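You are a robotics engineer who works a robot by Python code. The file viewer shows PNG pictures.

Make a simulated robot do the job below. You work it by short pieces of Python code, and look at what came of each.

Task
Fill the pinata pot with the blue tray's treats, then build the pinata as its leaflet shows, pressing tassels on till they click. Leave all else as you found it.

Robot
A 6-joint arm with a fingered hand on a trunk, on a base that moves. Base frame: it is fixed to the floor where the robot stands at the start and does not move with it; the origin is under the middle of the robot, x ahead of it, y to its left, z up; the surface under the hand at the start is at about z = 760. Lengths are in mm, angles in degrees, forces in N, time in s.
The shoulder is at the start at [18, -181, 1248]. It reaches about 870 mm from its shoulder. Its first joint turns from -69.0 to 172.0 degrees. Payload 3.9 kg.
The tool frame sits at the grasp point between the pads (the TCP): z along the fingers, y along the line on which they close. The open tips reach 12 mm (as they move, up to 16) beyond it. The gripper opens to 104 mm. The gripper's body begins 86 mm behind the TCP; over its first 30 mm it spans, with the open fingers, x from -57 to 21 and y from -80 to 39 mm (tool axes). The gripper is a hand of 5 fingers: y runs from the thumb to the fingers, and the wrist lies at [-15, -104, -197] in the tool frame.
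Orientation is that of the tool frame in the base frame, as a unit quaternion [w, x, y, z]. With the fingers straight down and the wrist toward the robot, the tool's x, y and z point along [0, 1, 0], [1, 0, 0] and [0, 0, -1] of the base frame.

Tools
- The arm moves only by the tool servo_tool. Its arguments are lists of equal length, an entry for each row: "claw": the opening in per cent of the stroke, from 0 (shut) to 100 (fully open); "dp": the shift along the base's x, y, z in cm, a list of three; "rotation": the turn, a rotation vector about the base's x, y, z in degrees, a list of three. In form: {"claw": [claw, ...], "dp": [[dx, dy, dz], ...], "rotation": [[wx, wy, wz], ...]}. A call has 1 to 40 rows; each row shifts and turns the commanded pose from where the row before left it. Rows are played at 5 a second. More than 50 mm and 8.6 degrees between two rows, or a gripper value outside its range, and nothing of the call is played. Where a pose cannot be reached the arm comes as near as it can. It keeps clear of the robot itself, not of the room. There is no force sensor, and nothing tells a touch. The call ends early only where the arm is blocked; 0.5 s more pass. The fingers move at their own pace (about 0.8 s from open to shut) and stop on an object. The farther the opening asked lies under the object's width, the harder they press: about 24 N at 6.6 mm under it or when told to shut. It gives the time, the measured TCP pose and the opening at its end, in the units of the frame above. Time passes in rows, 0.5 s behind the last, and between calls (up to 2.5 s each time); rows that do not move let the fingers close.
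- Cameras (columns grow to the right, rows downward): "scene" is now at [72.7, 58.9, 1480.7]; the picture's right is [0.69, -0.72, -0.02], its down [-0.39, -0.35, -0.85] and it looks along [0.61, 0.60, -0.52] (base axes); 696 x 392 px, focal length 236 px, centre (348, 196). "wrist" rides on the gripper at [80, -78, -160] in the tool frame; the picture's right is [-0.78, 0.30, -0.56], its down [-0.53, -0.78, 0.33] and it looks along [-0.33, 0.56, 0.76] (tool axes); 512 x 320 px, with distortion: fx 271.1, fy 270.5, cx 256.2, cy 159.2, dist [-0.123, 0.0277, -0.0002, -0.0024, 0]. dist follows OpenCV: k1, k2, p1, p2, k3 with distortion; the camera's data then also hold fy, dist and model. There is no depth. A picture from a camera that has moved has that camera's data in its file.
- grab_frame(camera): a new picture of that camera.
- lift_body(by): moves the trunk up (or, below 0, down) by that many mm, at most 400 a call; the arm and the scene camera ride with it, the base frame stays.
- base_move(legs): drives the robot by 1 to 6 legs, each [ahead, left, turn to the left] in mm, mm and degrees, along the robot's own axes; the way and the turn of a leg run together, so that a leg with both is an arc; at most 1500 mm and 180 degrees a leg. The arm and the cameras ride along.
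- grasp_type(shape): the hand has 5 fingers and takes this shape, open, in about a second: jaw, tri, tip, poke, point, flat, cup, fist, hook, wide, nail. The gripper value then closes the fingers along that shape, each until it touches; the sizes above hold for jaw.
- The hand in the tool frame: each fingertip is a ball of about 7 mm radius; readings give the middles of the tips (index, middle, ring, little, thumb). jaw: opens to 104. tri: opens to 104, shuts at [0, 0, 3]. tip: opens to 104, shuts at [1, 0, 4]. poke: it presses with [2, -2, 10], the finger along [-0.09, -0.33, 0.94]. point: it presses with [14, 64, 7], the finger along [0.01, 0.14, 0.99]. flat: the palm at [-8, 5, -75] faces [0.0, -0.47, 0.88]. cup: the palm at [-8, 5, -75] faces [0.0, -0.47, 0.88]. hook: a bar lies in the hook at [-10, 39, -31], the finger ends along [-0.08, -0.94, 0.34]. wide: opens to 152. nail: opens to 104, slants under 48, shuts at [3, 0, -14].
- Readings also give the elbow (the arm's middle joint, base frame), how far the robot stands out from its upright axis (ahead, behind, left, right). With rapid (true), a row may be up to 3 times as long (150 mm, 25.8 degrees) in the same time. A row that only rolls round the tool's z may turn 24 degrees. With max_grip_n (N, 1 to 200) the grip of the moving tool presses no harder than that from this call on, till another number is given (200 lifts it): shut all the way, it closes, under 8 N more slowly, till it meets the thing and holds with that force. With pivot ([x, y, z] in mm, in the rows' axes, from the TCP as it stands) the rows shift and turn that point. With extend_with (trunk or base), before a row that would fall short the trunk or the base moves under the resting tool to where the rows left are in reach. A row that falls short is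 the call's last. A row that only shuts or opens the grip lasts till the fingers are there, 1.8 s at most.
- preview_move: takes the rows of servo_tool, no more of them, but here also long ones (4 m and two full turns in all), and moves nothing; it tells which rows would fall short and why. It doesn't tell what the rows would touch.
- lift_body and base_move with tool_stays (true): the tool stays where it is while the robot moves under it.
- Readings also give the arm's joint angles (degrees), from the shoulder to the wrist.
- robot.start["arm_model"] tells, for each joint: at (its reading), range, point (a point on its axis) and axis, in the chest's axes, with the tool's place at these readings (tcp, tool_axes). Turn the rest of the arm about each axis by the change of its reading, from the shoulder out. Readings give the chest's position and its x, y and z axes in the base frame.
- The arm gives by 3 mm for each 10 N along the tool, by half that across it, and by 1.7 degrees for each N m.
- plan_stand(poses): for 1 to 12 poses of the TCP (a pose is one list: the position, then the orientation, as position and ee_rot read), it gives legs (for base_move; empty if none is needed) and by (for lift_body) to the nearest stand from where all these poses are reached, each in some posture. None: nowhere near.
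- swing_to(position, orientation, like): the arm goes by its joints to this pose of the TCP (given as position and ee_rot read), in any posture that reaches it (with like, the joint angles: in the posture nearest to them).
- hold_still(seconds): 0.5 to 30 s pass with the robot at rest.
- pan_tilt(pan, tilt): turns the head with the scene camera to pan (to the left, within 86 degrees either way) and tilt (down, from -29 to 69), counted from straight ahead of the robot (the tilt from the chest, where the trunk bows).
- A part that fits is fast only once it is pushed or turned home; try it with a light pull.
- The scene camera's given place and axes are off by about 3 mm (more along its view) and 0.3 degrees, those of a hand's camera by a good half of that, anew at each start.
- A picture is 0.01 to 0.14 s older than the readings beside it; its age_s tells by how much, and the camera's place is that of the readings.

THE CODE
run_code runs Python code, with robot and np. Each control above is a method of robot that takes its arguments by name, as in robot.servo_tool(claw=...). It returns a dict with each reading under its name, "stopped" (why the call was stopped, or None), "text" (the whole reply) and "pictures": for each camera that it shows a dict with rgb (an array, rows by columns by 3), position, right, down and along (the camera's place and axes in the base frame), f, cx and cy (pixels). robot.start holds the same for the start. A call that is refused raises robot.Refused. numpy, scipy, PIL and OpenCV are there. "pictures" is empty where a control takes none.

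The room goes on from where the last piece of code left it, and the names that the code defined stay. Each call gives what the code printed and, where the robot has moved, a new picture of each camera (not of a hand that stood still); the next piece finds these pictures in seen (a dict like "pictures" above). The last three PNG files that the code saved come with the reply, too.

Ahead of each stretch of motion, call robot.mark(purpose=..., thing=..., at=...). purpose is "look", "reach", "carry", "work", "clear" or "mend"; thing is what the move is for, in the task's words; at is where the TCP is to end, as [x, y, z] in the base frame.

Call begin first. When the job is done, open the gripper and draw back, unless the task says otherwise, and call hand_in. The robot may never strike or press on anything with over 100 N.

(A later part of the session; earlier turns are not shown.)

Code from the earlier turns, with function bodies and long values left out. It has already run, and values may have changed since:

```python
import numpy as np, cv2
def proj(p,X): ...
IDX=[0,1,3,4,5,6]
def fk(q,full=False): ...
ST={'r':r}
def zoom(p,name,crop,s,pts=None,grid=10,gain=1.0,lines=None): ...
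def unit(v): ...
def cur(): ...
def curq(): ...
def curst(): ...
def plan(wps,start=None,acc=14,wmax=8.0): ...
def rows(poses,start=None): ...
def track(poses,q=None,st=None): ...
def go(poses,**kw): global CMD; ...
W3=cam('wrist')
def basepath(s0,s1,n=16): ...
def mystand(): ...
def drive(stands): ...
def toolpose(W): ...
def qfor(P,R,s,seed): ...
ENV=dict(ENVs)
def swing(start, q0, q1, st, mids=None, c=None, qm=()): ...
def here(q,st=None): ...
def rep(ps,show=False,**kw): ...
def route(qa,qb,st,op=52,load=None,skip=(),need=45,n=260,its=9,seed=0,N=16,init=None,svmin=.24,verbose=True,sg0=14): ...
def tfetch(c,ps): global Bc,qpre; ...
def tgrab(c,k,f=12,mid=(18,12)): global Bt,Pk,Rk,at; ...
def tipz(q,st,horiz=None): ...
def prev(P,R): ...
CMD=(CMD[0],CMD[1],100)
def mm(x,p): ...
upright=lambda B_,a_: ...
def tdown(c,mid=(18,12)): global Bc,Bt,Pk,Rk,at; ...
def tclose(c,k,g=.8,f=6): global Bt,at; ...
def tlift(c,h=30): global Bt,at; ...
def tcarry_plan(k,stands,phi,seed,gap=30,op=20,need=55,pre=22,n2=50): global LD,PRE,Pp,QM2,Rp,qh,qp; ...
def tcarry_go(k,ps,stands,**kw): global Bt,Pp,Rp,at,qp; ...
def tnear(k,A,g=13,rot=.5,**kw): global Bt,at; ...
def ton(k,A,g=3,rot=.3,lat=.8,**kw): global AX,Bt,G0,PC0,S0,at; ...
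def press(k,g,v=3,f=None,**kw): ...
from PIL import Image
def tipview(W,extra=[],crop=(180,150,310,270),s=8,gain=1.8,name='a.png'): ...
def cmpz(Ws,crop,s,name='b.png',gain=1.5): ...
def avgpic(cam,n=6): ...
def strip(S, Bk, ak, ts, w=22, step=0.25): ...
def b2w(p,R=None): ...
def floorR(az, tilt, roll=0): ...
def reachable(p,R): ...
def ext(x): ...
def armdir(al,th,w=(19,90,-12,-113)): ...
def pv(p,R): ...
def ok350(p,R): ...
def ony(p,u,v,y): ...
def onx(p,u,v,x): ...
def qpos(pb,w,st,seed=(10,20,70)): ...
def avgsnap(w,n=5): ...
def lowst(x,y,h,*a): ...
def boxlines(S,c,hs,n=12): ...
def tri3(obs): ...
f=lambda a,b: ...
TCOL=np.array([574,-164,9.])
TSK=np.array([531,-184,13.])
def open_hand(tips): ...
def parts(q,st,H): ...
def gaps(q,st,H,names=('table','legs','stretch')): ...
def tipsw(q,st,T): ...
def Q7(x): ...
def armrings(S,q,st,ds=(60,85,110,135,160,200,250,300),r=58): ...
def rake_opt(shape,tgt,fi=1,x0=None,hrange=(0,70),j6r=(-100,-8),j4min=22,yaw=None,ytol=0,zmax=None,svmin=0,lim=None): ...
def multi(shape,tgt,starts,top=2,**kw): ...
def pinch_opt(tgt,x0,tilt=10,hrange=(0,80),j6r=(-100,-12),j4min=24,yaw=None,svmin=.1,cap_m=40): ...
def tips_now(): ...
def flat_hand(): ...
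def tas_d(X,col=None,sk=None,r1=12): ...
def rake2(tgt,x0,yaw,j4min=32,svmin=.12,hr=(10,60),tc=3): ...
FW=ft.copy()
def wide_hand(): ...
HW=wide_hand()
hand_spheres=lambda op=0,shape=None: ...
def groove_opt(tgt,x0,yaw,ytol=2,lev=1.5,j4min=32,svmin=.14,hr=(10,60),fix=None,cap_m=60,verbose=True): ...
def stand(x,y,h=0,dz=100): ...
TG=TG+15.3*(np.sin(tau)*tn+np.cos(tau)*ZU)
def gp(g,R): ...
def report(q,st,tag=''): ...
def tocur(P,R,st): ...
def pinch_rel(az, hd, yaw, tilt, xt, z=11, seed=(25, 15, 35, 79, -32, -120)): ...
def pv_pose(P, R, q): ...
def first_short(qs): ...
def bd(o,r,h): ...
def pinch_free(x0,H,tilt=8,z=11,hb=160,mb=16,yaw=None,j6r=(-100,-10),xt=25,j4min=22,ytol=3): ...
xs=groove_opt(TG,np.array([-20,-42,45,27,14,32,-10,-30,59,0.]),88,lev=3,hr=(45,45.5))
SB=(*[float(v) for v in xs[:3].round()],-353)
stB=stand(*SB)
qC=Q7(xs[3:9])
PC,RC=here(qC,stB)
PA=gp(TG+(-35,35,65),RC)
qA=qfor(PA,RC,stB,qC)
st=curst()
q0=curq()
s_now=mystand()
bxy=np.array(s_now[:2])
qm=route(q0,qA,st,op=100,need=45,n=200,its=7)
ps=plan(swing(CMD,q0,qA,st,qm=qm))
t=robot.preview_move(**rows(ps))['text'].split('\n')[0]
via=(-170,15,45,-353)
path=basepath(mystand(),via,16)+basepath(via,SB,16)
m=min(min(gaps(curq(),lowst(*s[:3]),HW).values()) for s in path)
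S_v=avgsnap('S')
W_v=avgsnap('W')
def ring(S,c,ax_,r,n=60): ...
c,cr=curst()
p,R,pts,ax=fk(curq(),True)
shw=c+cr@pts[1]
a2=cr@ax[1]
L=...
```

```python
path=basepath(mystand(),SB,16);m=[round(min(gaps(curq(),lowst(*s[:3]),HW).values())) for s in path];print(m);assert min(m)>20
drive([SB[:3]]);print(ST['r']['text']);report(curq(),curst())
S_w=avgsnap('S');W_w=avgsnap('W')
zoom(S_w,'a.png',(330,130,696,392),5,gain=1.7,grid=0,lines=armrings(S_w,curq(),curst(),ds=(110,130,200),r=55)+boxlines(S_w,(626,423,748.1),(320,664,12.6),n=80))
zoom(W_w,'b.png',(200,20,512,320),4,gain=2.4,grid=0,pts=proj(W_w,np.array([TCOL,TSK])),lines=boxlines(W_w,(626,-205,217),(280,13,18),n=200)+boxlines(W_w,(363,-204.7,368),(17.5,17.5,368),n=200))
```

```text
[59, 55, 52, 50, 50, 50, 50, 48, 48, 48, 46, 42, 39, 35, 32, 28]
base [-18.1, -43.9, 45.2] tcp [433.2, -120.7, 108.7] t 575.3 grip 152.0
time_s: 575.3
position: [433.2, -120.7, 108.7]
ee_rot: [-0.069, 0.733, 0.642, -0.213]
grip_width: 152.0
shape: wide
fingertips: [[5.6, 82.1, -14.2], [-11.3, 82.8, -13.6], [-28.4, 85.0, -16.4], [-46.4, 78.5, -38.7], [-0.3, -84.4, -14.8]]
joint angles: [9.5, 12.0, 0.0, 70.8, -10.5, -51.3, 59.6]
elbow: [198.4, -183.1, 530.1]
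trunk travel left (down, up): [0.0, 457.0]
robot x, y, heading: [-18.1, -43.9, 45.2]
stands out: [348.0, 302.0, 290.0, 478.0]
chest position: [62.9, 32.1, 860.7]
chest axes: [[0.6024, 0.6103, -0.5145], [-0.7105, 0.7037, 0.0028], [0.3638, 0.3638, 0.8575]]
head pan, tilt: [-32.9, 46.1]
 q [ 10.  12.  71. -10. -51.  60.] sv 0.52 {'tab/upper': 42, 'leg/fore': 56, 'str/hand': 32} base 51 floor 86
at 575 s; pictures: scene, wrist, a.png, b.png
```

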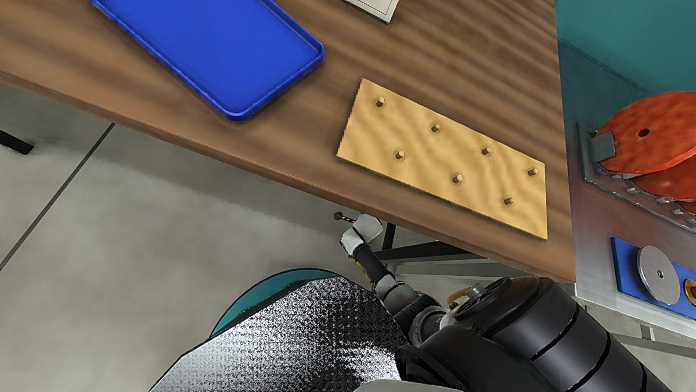

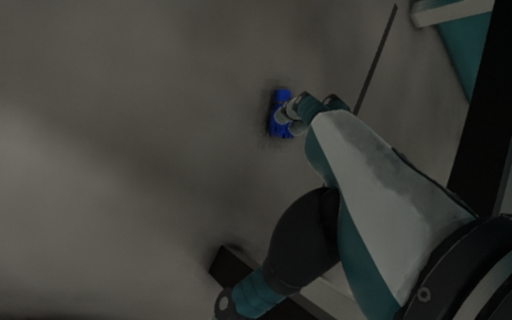

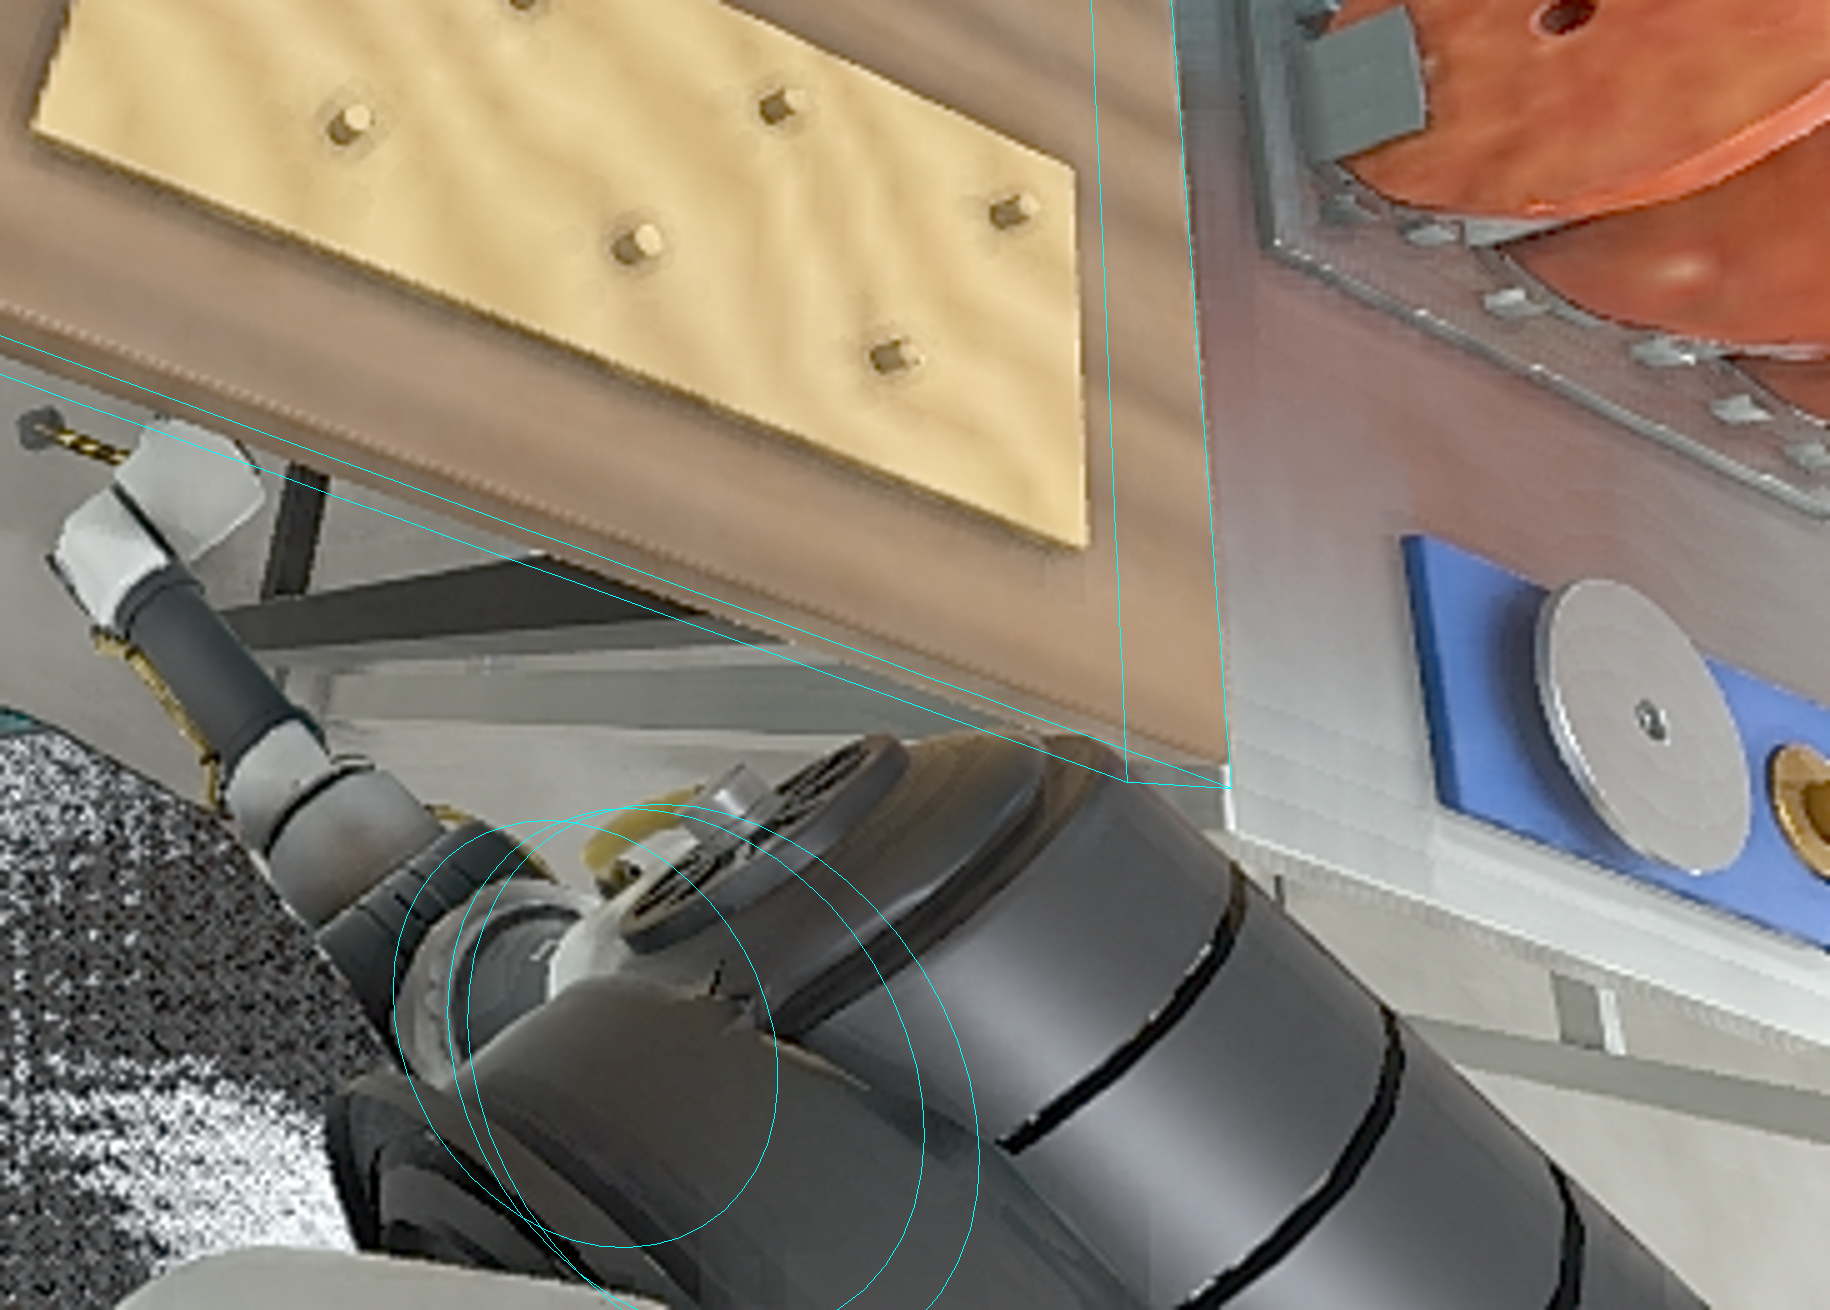

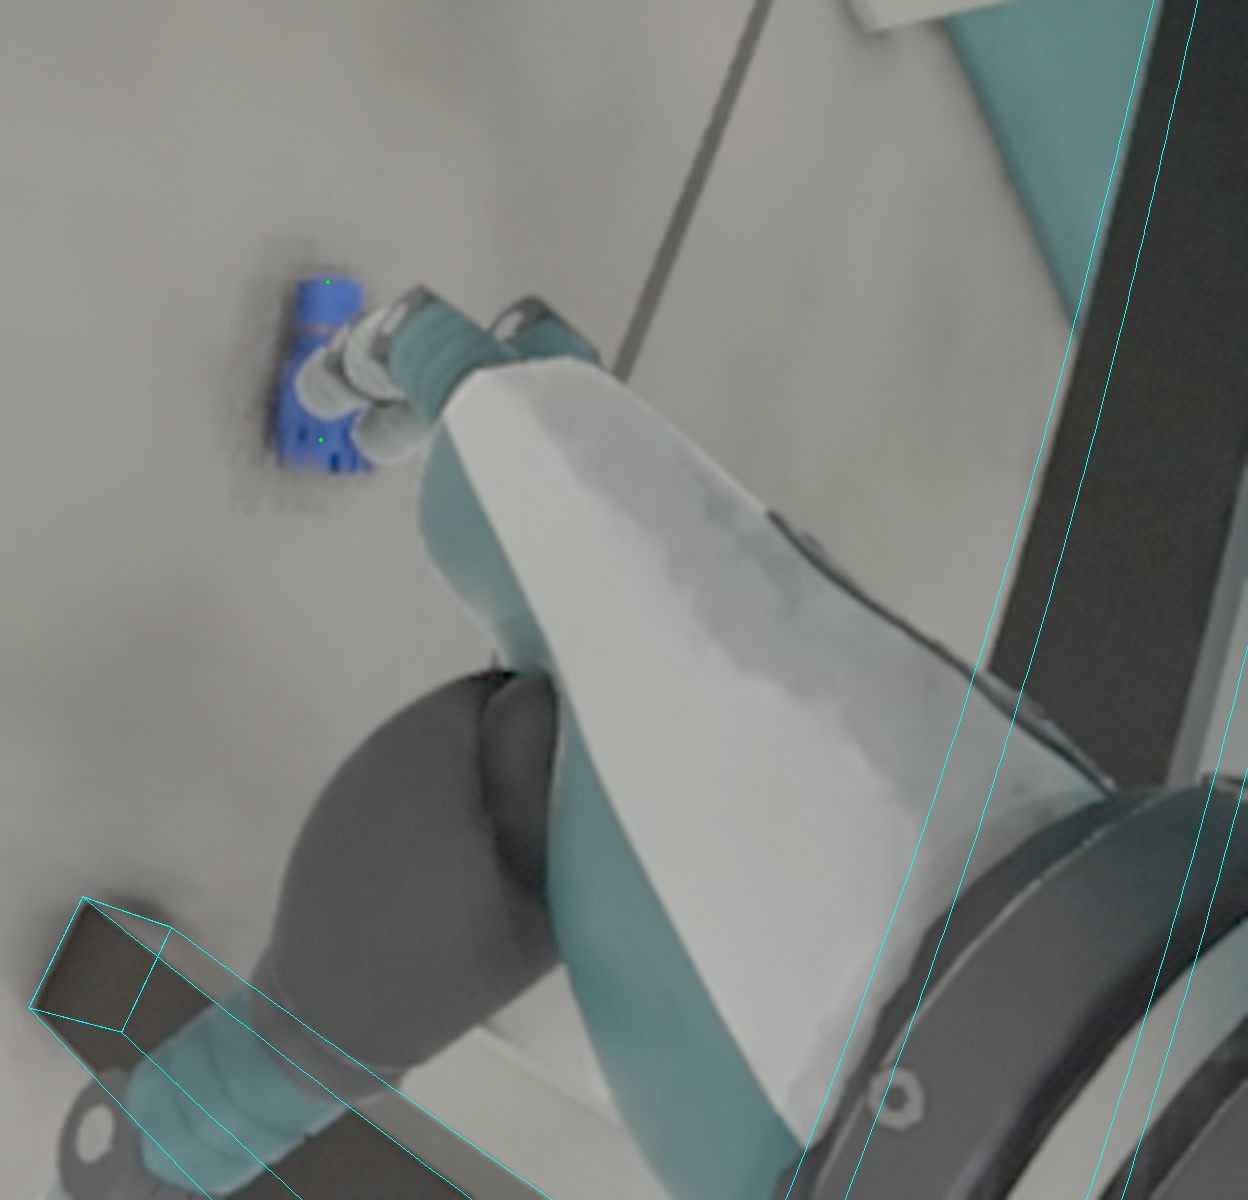

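```python
def gmove(offs,v=12,check_=True,R=None,base=None):
    R=RC if R is None else R;base=TG if base is None else base
    ps=plan([dict(p=gp(base+np.array(d,float),R),R=R,v=v,b=8) for d in offs]);Q,E=track(ps);st=curst()
    m=min(min(gaps(q,st,HW).values()) for q in Q);t=robot.preview_move(**rows(ps))['text'].split('\n')[0];print(len(ps),'rows, clear %.0f'%m,'ik %.4f'%E.max(),Q[-1][IDX].round(),t)
    assert m>8 and t.startswith('every');go(ps);P,R_=cur();f=np.array(ST['r']['fingertips']);print('joints',curq()[IDX],'tips',(P+f[:2]@R_.T).round(1).tolist(),f[:2].tolist())
def gview(name='b.png',crop=(245,70,335,170),s=10,gain=2.4,ends=True):
    W=avgsnap('W',4);P,R=toolpose(W);f=np.array(ST['r']['fingertips'])
    L=[ring(W,P+R@t,unit(P+R@t-W['position']),7) for t in f[:2]]
    if ends: L.append(proj(W,np.array([TCOL,TSK])))
    zoom(W,name,crop,s,gain=gain,grid=10,lines=L);return W
gmove([(-12,14,28),(0,1,8)]);W_g1=gview()
```

```text
7 rows, clear 15 ik 0.0001 [ 24.  14.  38. -10. -32.  60.] every row is in reach
t 577.2 at [ 466.7 -156.3   51.9] err [-1.1   1.04  0.21] rot [ 0.18  0.2  -0.03] grip 152.0
joints [ 22.8  14.4  39.9  -9.6 -32.8  59.3] tips [[547.8, -162.6, 33.0], [546.6, -179.2, 35.9]] [[5.6, 82.1, -14.2], [-11.3, 82.8, -13.6]]
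at 577 s; pictures: scene, wrist, b.png
```

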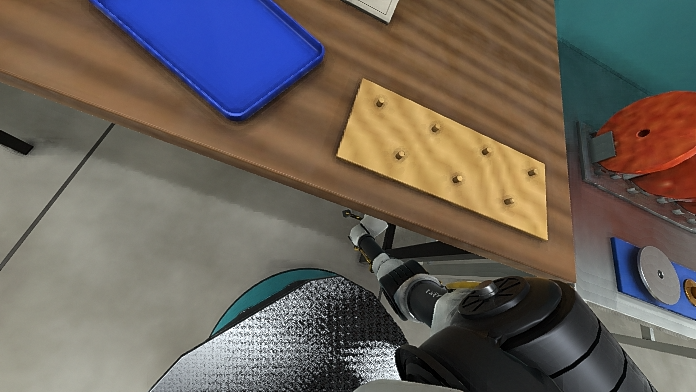

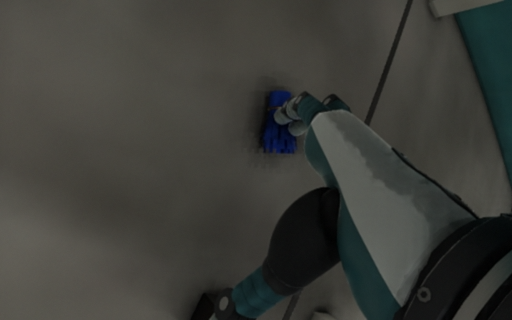

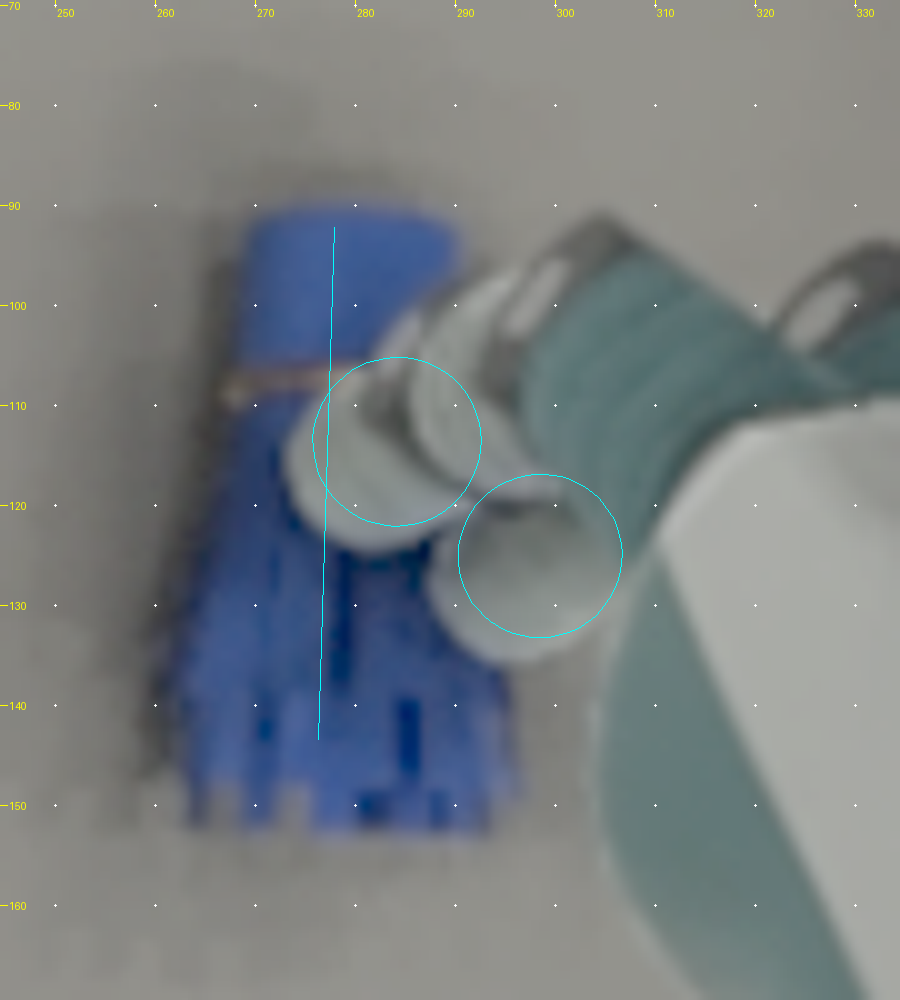

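```python
import inspect
W0=gview('a.png')
zoom(W0,'b.png',(0,0,512,320),2,gain=2.2,grid=0)
S0=avgsnap('S',4);zoom(S0,'c.png',(0,0,696,392),2,gain=2.0,grid=0)
print(cur(),curq(),ST['r']['fingertips'])
```

```text
(array([ 466.7, -156.3,   51.9]), array([[ 0.09,  0.91, -0.4 ],
       [ 0.97, -0.17, -0.17],
       [-0.22, -0.37, -0.9 ]])) [ 22.8  14.4   0.   39.9  -9.6 -32.8  59.3] [[5.6, 82.1, -14.2], [-11.3, 82.8, -13.6], [-28.4, 85.0, -16.4], [-46.4, 78.5, -38.7], [-0.3, -84.4, -14.8]]
at 577 s; pictures: a.png, b.png, c.png
```

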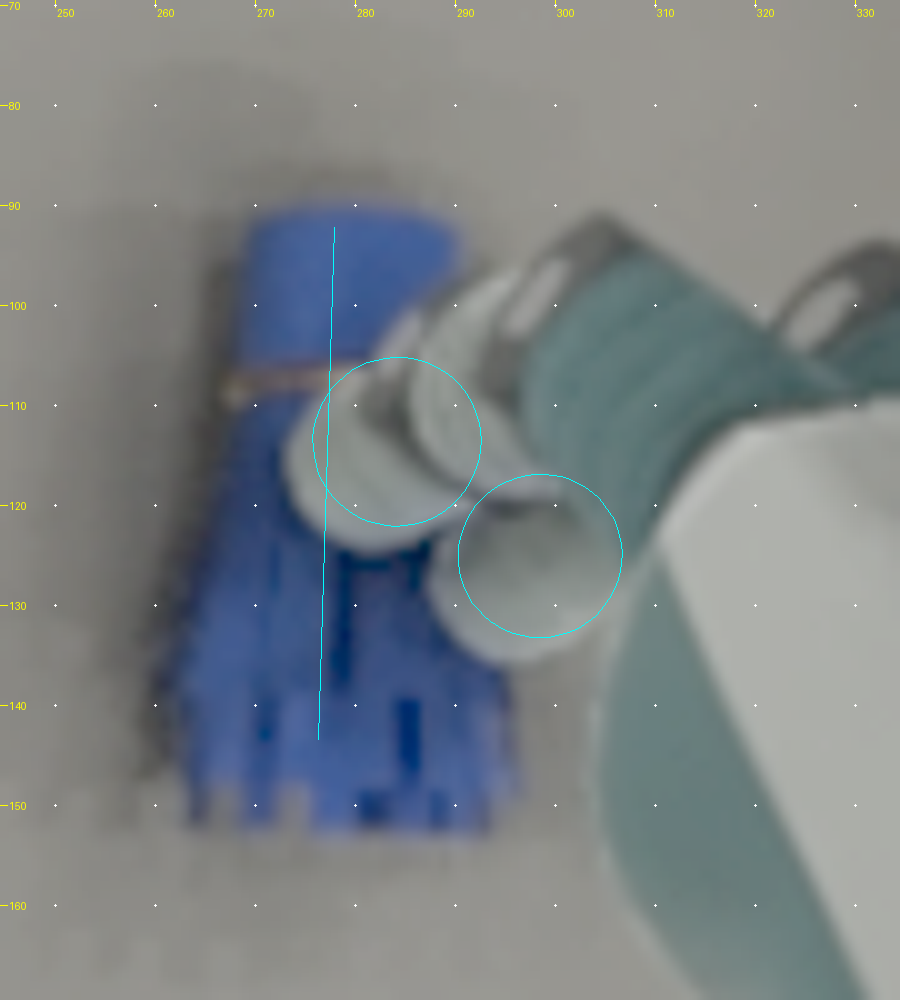

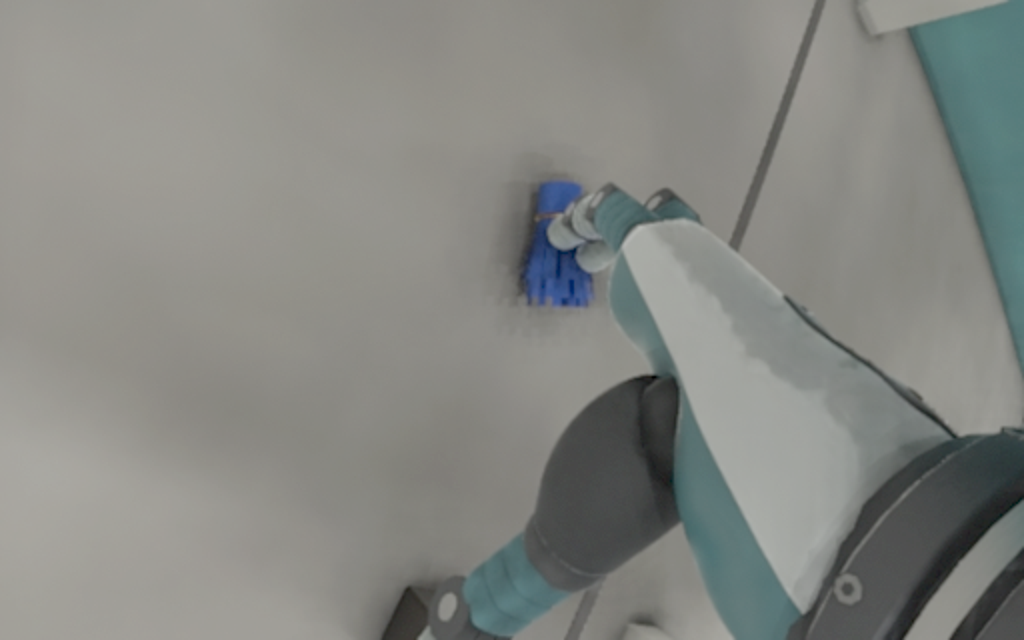

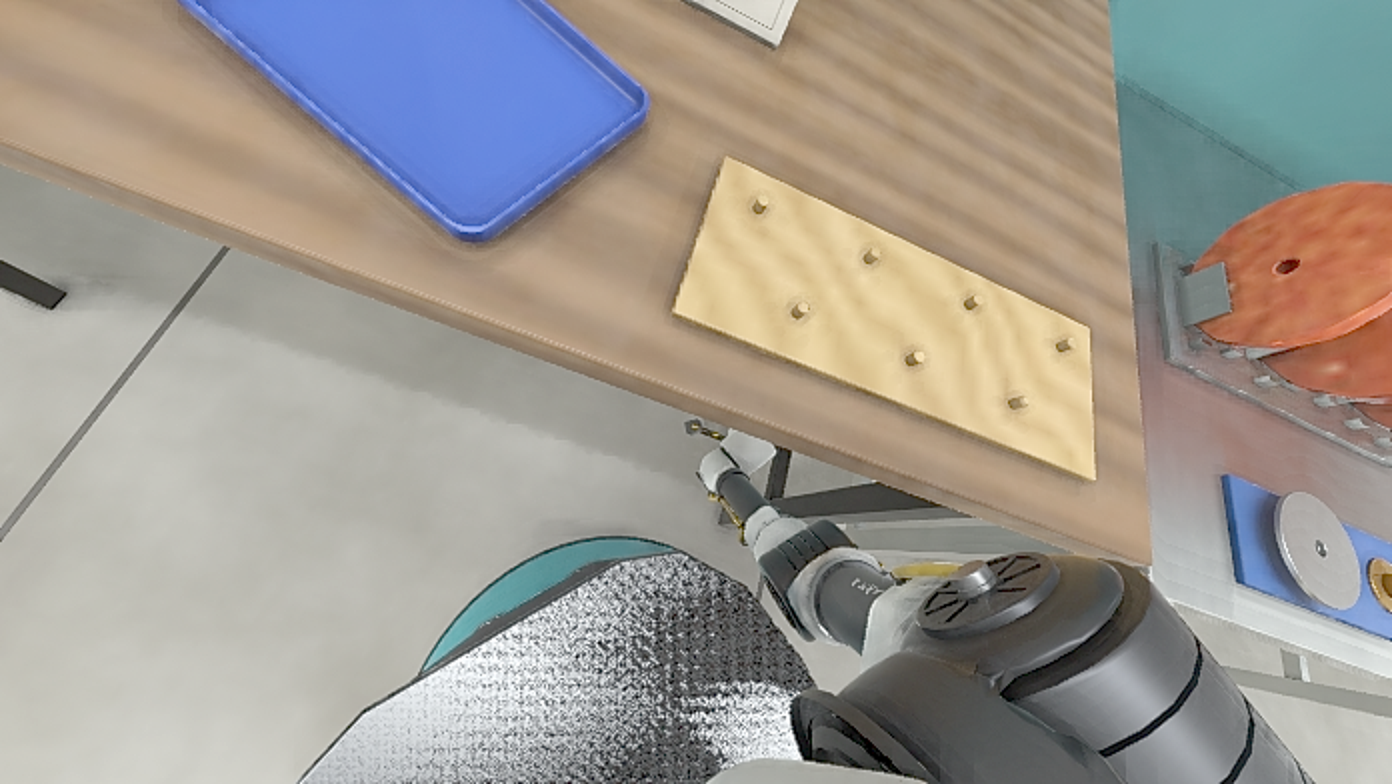

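```python
robot.mark(purpose='mend',thing='blue tassel on the floor',at=[float(x) for x in gp(TG+np.array([0,-2.5,-2.]),RC)])
gmove([(0,-2.5,4),(0,-2.5,-2)],v=5)
W1=gview('a.png')
```

```text
3 rows, clear 15 ik 0.0001 [ 27.  14.  29. -12. -27.  61.] every row is in reach
t 578.2 at [ 469.1 -159.9   43.4] err [1.3  0.94 1.71] rot [ 0.02 -0.71 -0.07] grip 152.0
joints [ 25.3  14.2  33.3 -13.  -28.4  62.1] tips [[550.5, -166.3, 25.8], [550.6, -184.9, 29.1]] [[5.6, 82.1, -14.2], [-13.2, 84.3, -14.1]]
at 578 s; pictures: scene, wrist, a.png
```

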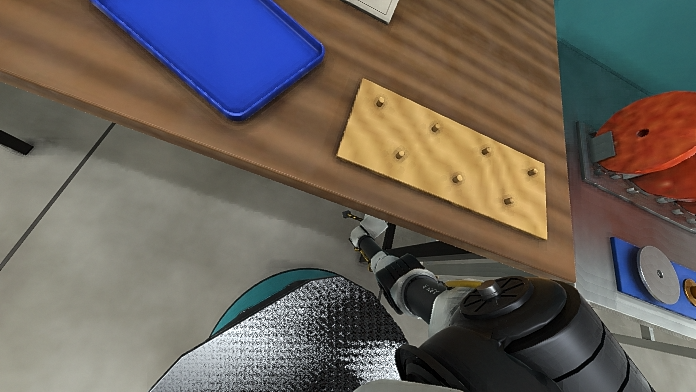

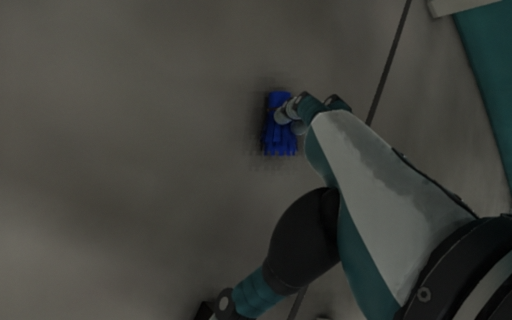

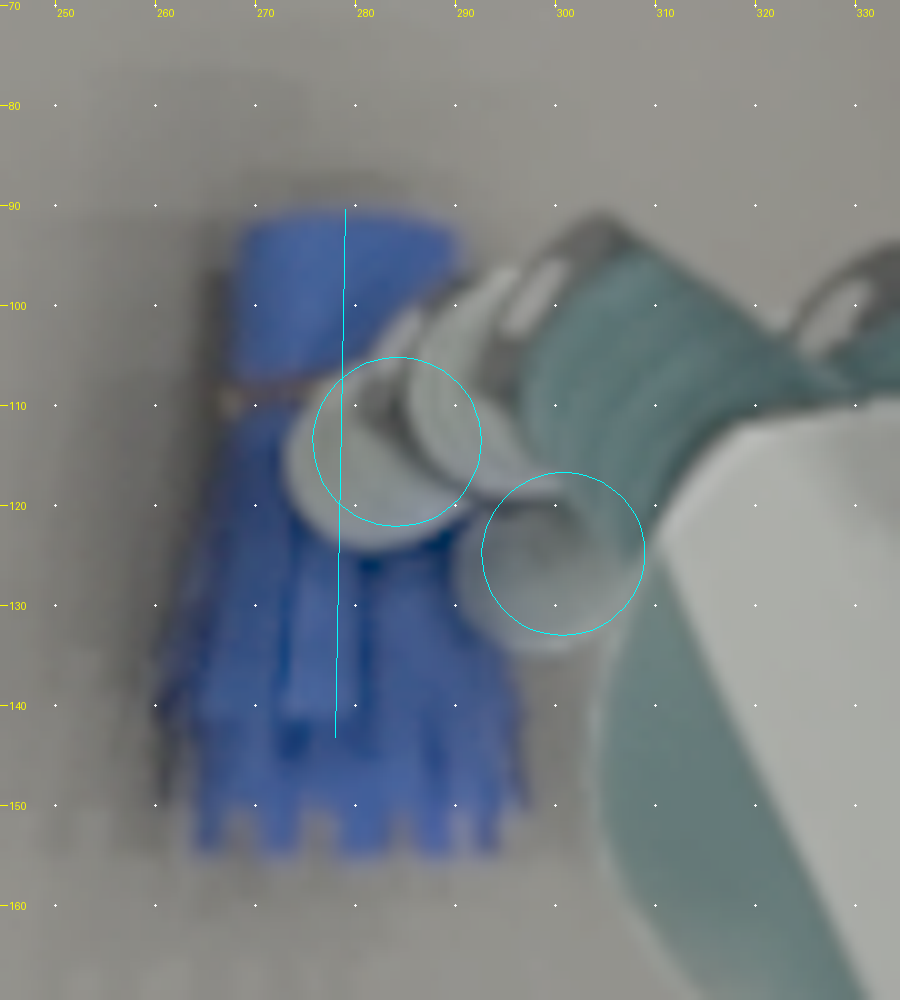

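```python
gmove([(0,-2.5,-4.2),(-12,-0.5,-4.2)],v=4)
W2=gview('a.png')
zoom(W2,'b.png',(0,0,512,320),2,gain=2.2,grid=0)
```

```text
4 rows, clear 16 ik 0.0002 [ 26.  13.  30. -14. -27.  63.] every row is in reach
t 579.8 at [ 464.2 -157.1   42.9] err [8.4  1.74 3.41] rot [-0.18 -1.97  0.26] grip 151.7
joints [ 23.5  13.4  35.3 -16.7 -28.5  65.6] tips [[547.0, -162.9, 26.8], [549.2, -177.7, 29.3]] [[5.9, 83.1, -14.3], [-8.8, 86.8, -14.8]]
at 580 s; pictures: scene, wrist, a.png, b.png
```

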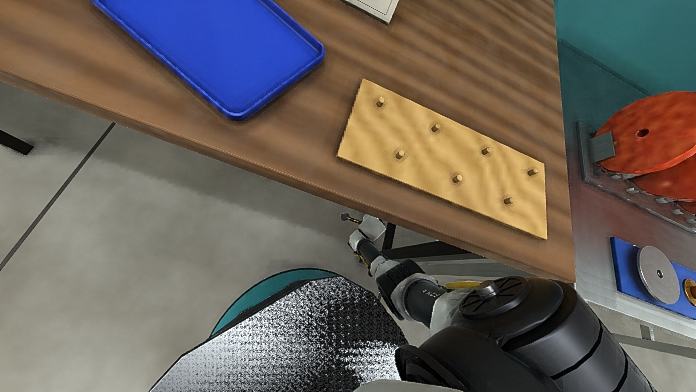

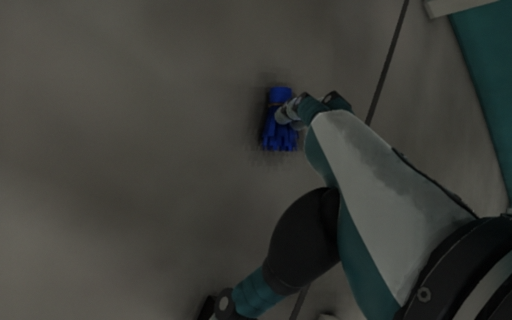

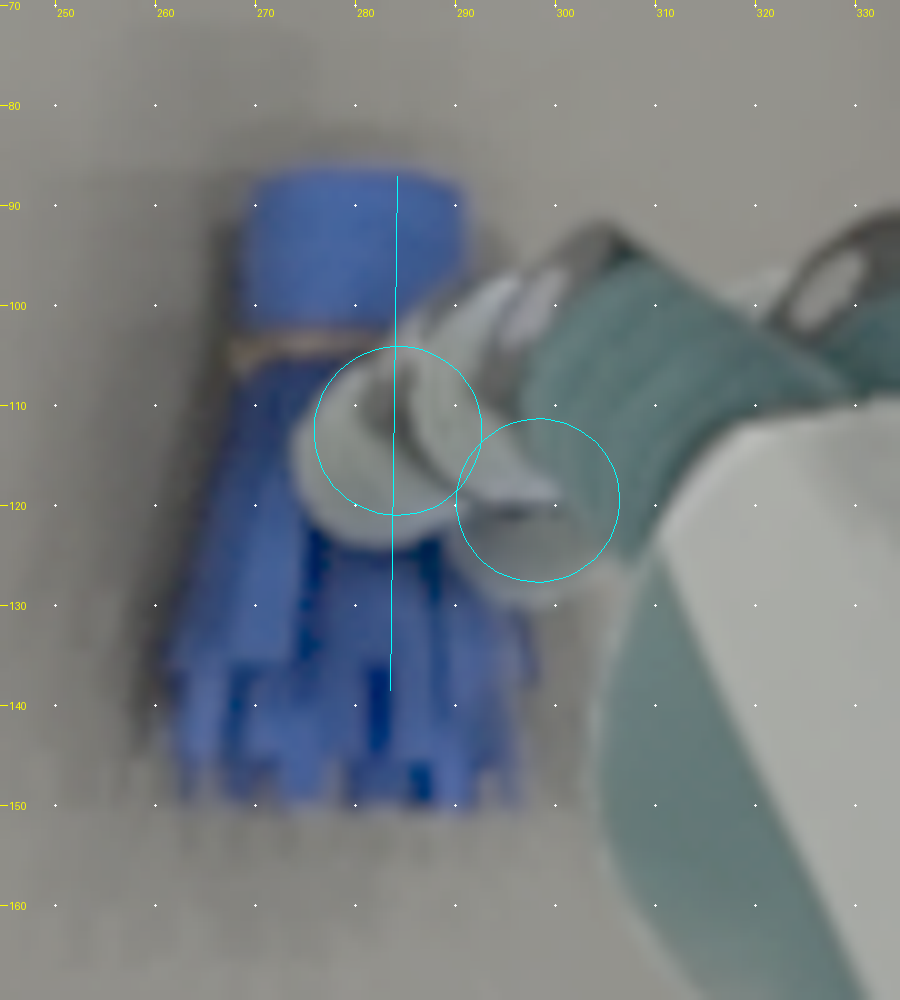

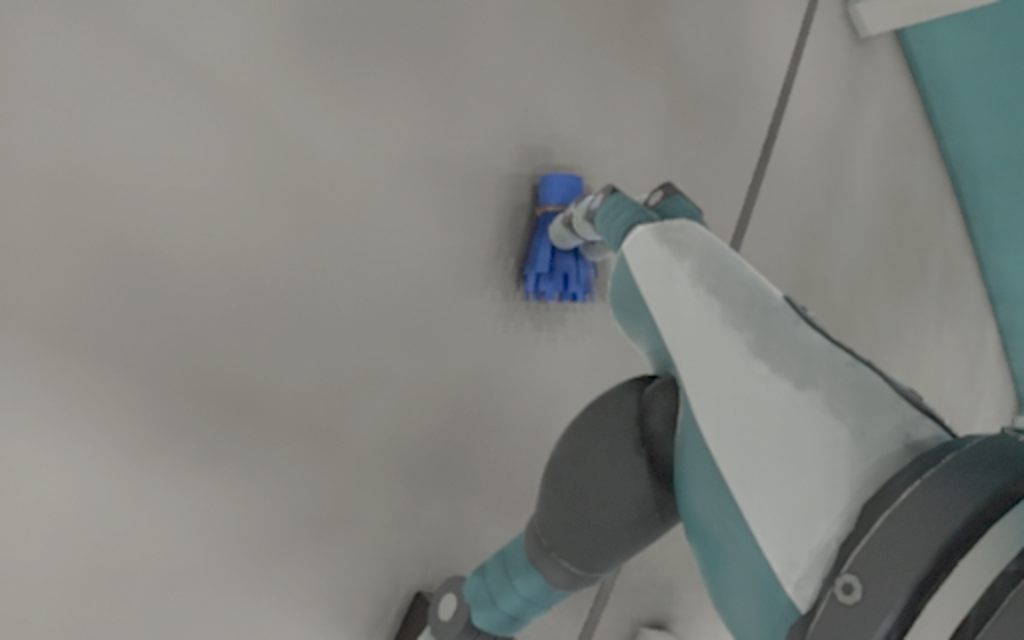

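```python
robot.mark(purpose='mend',thing='blue tassel on the floor',at=[float(x) for x in gp(TG+np.array([-35,-11,-4.2]),RC)])
gmove([(-35,-11,-4.2)],v=5)
W3=gview('a.png')
zoom(W3,'b.png',(0,0,512,320),2,gain=2.2,grid=0)
```

```text
6 rows, clear 8 ik 0.0001 [ 21.  13.  36. -15. -28.  65.] every row is in reach
Traceback (most recent call last):
  File "code347", line 2, in <module>
    gmove([(-35,-11,-4.2)],v=5)
    ~~~~~^^^^^^^^^^^^^^^^^^^^^^
  File "code342", line 5, in gmove
    assert m>8 and t.startswith('every');go(ps);P,R_=cur();f=np.array(ST['r']['fingertips']);print('joints',curq()[IDX],'tips',(P+f[:2]@R_.T).round(1).tolist(),f[:2].tolist())
           ^^^^^^^^^^^^^^^^^^^^^^^^^^^^^
AssertionError
at 580 s; pictures: scene, wrist
```

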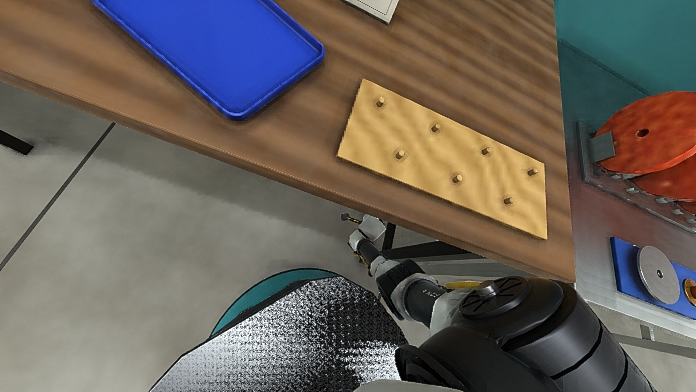

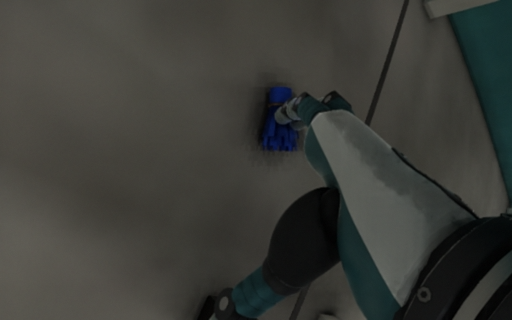

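```python
st=curst()
for d in [(-12,-.5,-4.2),(-25,-6,-4.2),(-35,-11,-4.2),(-35,-8,-4.2),(-45,-12,-4.2),(-55,-15,-4.2)]:
    Q,E=track([(gp(TG+np.array(d),RC),RC,100)])
    g=gaps(Q[-1],st,HW);print(d,Q[-1][IDX].round(),{k:round(float(v)) for k,v in g.items() if v<40})
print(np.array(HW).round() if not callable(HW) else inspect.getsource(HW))
```

```text
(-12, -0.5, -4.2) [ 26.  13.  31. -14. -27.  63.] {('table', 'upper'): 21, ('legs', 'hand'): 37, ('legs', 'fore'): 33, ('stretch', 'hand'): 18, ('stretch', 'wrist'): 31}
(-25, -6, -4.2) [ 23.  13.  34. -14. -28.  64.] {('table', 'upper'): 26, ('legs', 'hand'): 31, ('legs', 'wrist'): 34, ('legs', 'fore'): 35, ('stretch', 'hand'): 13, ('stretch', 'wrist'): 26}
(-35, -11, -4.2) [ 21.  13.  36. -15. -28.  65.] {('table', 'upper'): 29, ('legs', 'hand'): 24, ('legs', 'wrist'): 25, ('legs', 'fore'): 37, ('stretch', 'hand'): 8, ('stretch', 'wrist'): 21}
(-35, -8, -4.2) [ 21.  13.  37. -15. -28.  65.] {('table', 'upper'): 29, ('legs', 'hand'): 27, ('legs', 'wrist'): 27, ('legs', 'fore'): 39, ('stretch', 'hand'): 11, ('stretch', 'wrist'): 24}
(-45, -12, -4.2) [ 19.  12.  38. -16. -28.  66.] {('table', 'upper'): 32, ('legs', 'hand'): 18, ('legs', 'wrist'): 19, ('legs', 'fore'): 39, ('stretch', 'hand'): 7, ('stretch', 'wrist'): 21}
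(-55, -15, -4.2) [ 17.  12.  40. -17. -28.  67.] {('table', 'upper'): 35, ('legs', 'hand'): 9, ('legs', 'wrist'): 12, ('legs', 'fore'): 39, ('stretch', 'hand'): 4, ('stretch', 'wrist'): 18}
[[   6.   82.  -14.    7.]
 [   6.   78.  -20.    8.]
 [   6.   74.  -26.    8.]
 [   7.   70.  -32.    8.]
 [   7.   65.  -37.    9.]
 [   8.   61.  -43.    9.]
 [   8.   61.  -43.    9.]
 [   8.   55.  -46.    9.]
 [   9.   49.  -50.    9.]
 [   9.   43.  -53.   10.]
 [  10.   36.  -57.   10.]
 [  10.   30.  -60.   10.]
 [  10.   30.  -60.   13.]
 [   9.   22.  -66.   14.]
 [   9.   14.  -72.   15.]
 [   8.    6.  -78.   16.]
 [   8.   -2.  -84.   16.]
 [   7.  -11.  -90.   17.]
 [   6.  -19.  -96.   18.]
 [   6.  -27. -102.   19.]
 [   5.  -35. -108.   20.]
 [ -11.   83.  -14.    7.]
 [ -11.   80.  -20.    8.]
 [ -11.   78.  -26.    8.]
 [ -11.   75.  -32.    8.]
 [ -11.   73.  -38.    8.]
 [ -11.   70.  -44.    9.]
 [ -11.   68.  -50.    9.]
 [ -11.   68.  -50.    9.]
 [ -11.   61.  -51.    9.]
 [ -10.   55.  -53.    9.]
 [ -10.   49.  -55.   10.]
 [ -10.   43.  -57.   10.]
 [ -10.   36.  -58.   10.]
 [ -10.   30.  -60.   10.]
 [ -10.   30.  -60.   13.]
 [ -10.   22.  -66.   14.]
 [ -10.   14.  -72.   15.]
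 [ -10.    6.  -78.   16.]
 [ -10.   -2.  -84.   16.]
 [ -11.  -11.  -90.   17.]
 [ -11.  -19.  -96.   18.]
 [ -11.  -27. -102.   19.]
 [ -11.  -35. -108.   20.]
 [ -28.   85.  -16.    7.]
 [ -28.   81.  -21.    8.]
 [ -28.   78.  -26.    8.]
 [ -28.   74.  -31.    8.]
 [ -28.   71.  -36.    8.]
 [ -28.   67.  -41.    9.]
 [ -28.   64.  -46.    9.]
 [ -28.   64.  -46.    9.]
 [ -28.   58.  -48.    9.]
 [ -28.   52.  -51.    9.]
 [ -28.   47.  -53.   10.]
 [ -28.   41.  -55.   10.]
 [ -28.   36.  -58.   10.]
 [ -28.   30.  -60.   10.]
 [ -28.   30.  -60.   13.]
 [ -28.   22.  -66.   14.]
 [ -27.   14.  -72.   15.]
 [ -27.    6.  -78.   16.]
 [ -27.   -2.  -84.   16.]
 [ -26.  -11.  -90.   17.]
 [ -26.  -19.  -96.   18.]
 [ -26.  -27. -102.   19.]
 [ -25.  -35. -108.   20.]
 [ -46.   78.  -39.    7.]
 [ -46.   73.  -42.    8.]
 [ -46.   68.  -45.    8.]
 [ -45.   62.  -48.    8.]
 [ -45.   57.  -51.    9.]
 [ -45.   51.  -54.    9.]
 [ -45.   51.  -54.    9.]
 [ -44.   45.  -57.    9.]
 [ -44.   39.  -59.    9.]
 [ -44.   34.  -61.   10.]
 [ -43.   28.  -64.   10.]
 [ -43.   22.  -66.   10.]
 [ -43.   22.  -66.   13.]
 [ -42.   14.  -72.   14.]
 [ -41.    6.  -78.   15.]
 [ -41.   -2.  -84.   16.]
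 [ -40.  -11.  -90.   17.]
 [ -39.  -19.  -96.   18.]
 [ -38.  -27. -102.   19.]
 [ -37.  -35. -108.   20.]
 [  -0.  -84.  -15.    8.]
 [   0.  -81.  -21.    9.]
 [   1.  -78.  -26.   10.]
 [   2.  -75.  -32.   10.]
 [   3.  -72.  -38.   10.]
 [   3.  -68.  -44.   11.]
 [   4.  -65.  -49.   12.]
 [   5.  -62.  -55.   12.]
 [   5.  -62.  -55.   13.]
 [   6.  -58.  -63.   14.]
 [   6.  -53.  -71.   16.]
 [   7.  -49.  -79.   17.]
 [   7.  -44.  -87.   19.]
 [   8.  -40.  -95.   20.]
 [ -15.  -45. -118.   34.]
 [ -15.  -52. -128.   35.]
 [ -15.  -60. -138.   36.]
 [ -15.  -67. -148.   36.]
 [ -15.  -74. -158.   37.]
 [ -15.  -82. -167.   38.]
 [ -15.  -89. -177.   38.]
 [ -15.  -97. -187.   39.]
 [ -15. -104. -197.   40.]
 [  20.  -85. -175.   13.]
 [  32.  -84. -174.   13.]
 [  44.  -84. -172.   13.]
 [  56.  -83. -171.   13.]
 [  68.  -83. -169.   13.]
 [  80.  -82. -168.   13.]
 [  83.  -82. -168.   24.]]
at 580 s; pictures: none, as the robot has not moved
```

```python
robot.mark(purpose='mend',thing='blue tassel on the floor',at=[float(x) for x in gp(TG+np.array([-28,-6.5,-4.2]),RC)])
gmove([(-28,-6.5,-4.2)],v=5)
W3=gview('a.png')
zoom(W3,'b.png',(0,0,512,320),2,gain=2.2,grid=0)
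```

```text
4 rows, clear 12 ik 0.0001 [ 22.  13.  35. -15. -28.  64.] every row is in reach
t 581.2 at [ 447.8 -162.7   45.3] err [8.   2.14 5.81] rot [-0.14 -2.6   0.66] grip 151.6
joints [ 19.8  12.9  39.3 -19.2 -28.8  68.2] tips [[531.5, -166.9, 31.3], [527.4, -188.4, 33.9]] [[6.7, 83.2, -15.8], [-15.1, 82.0, -13.0]]
at 581 s; pictures: scene, wrist, a.png, b.png
```

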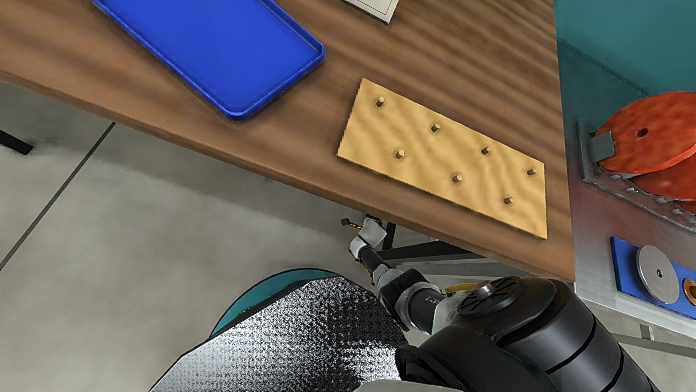

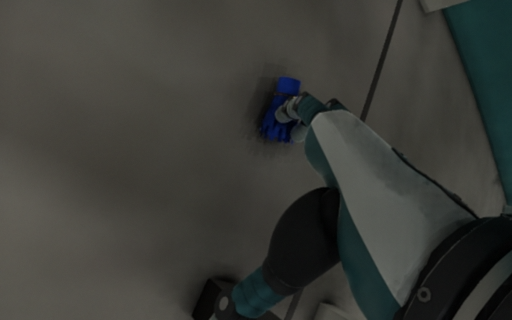

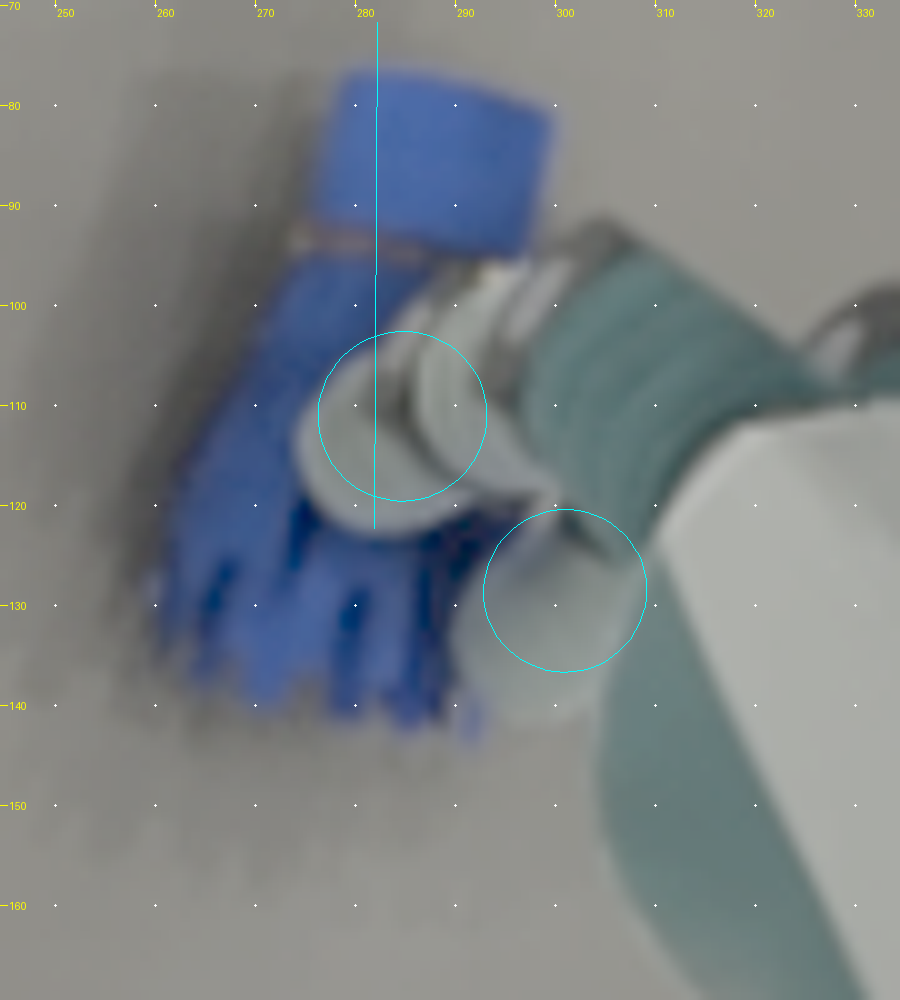

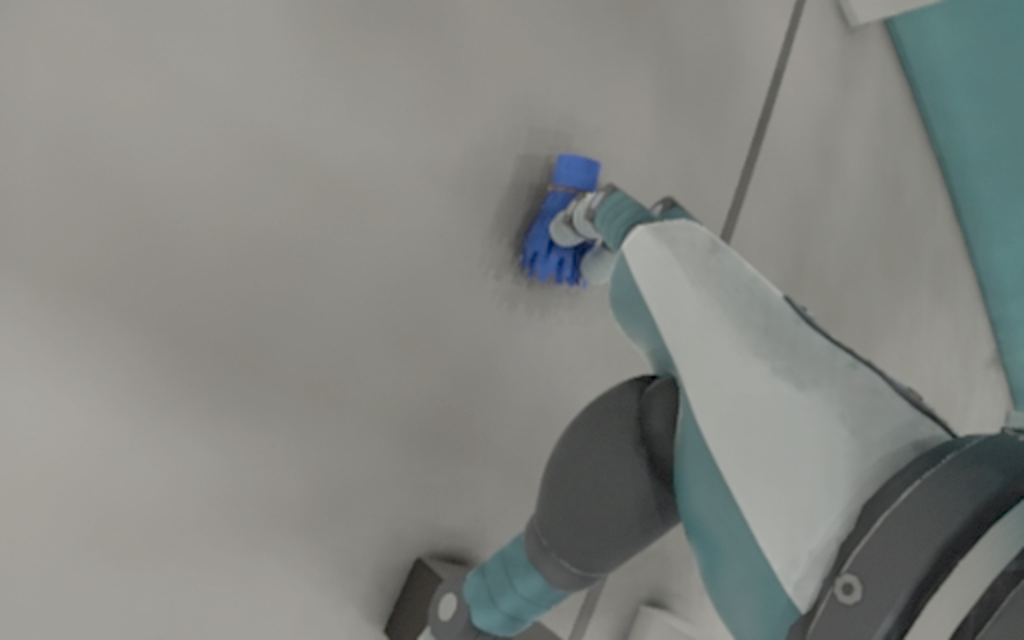

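```python
for W in (W0,W1,W2,W3):
    P,R=toolpose(W);print(W['position'].round(1),W['along'].round(2),W['right'].round(2))
ims=[zoom(W,None,(250,65,320,165),6,gain=2.4,grid=10) for W in (W0,W1,W2,W3)]
Image.fromarray(np.hstack([np.array(i) for i in ims])).save('a.png')
```

```text
[467.9 -39.8 207.6] [ 0.17 -0.55 -0.82] [ 0.42 -0.71  0.57]
[465.8 -43.  198.6] [ 0.19 -0.55 -0.81] [ 0.41 -0.71  0.58]
[454.5 -38.6 198.5] [ 0.2  -0.55 -0.81] [ 0.4  -0.7   0.58]
[438.8 -45.1 199.4] [ 0.21 -0.56 -0.8 ] [ 0.4  -0.7   0.59]
at 581 s; pictures: a.png
```

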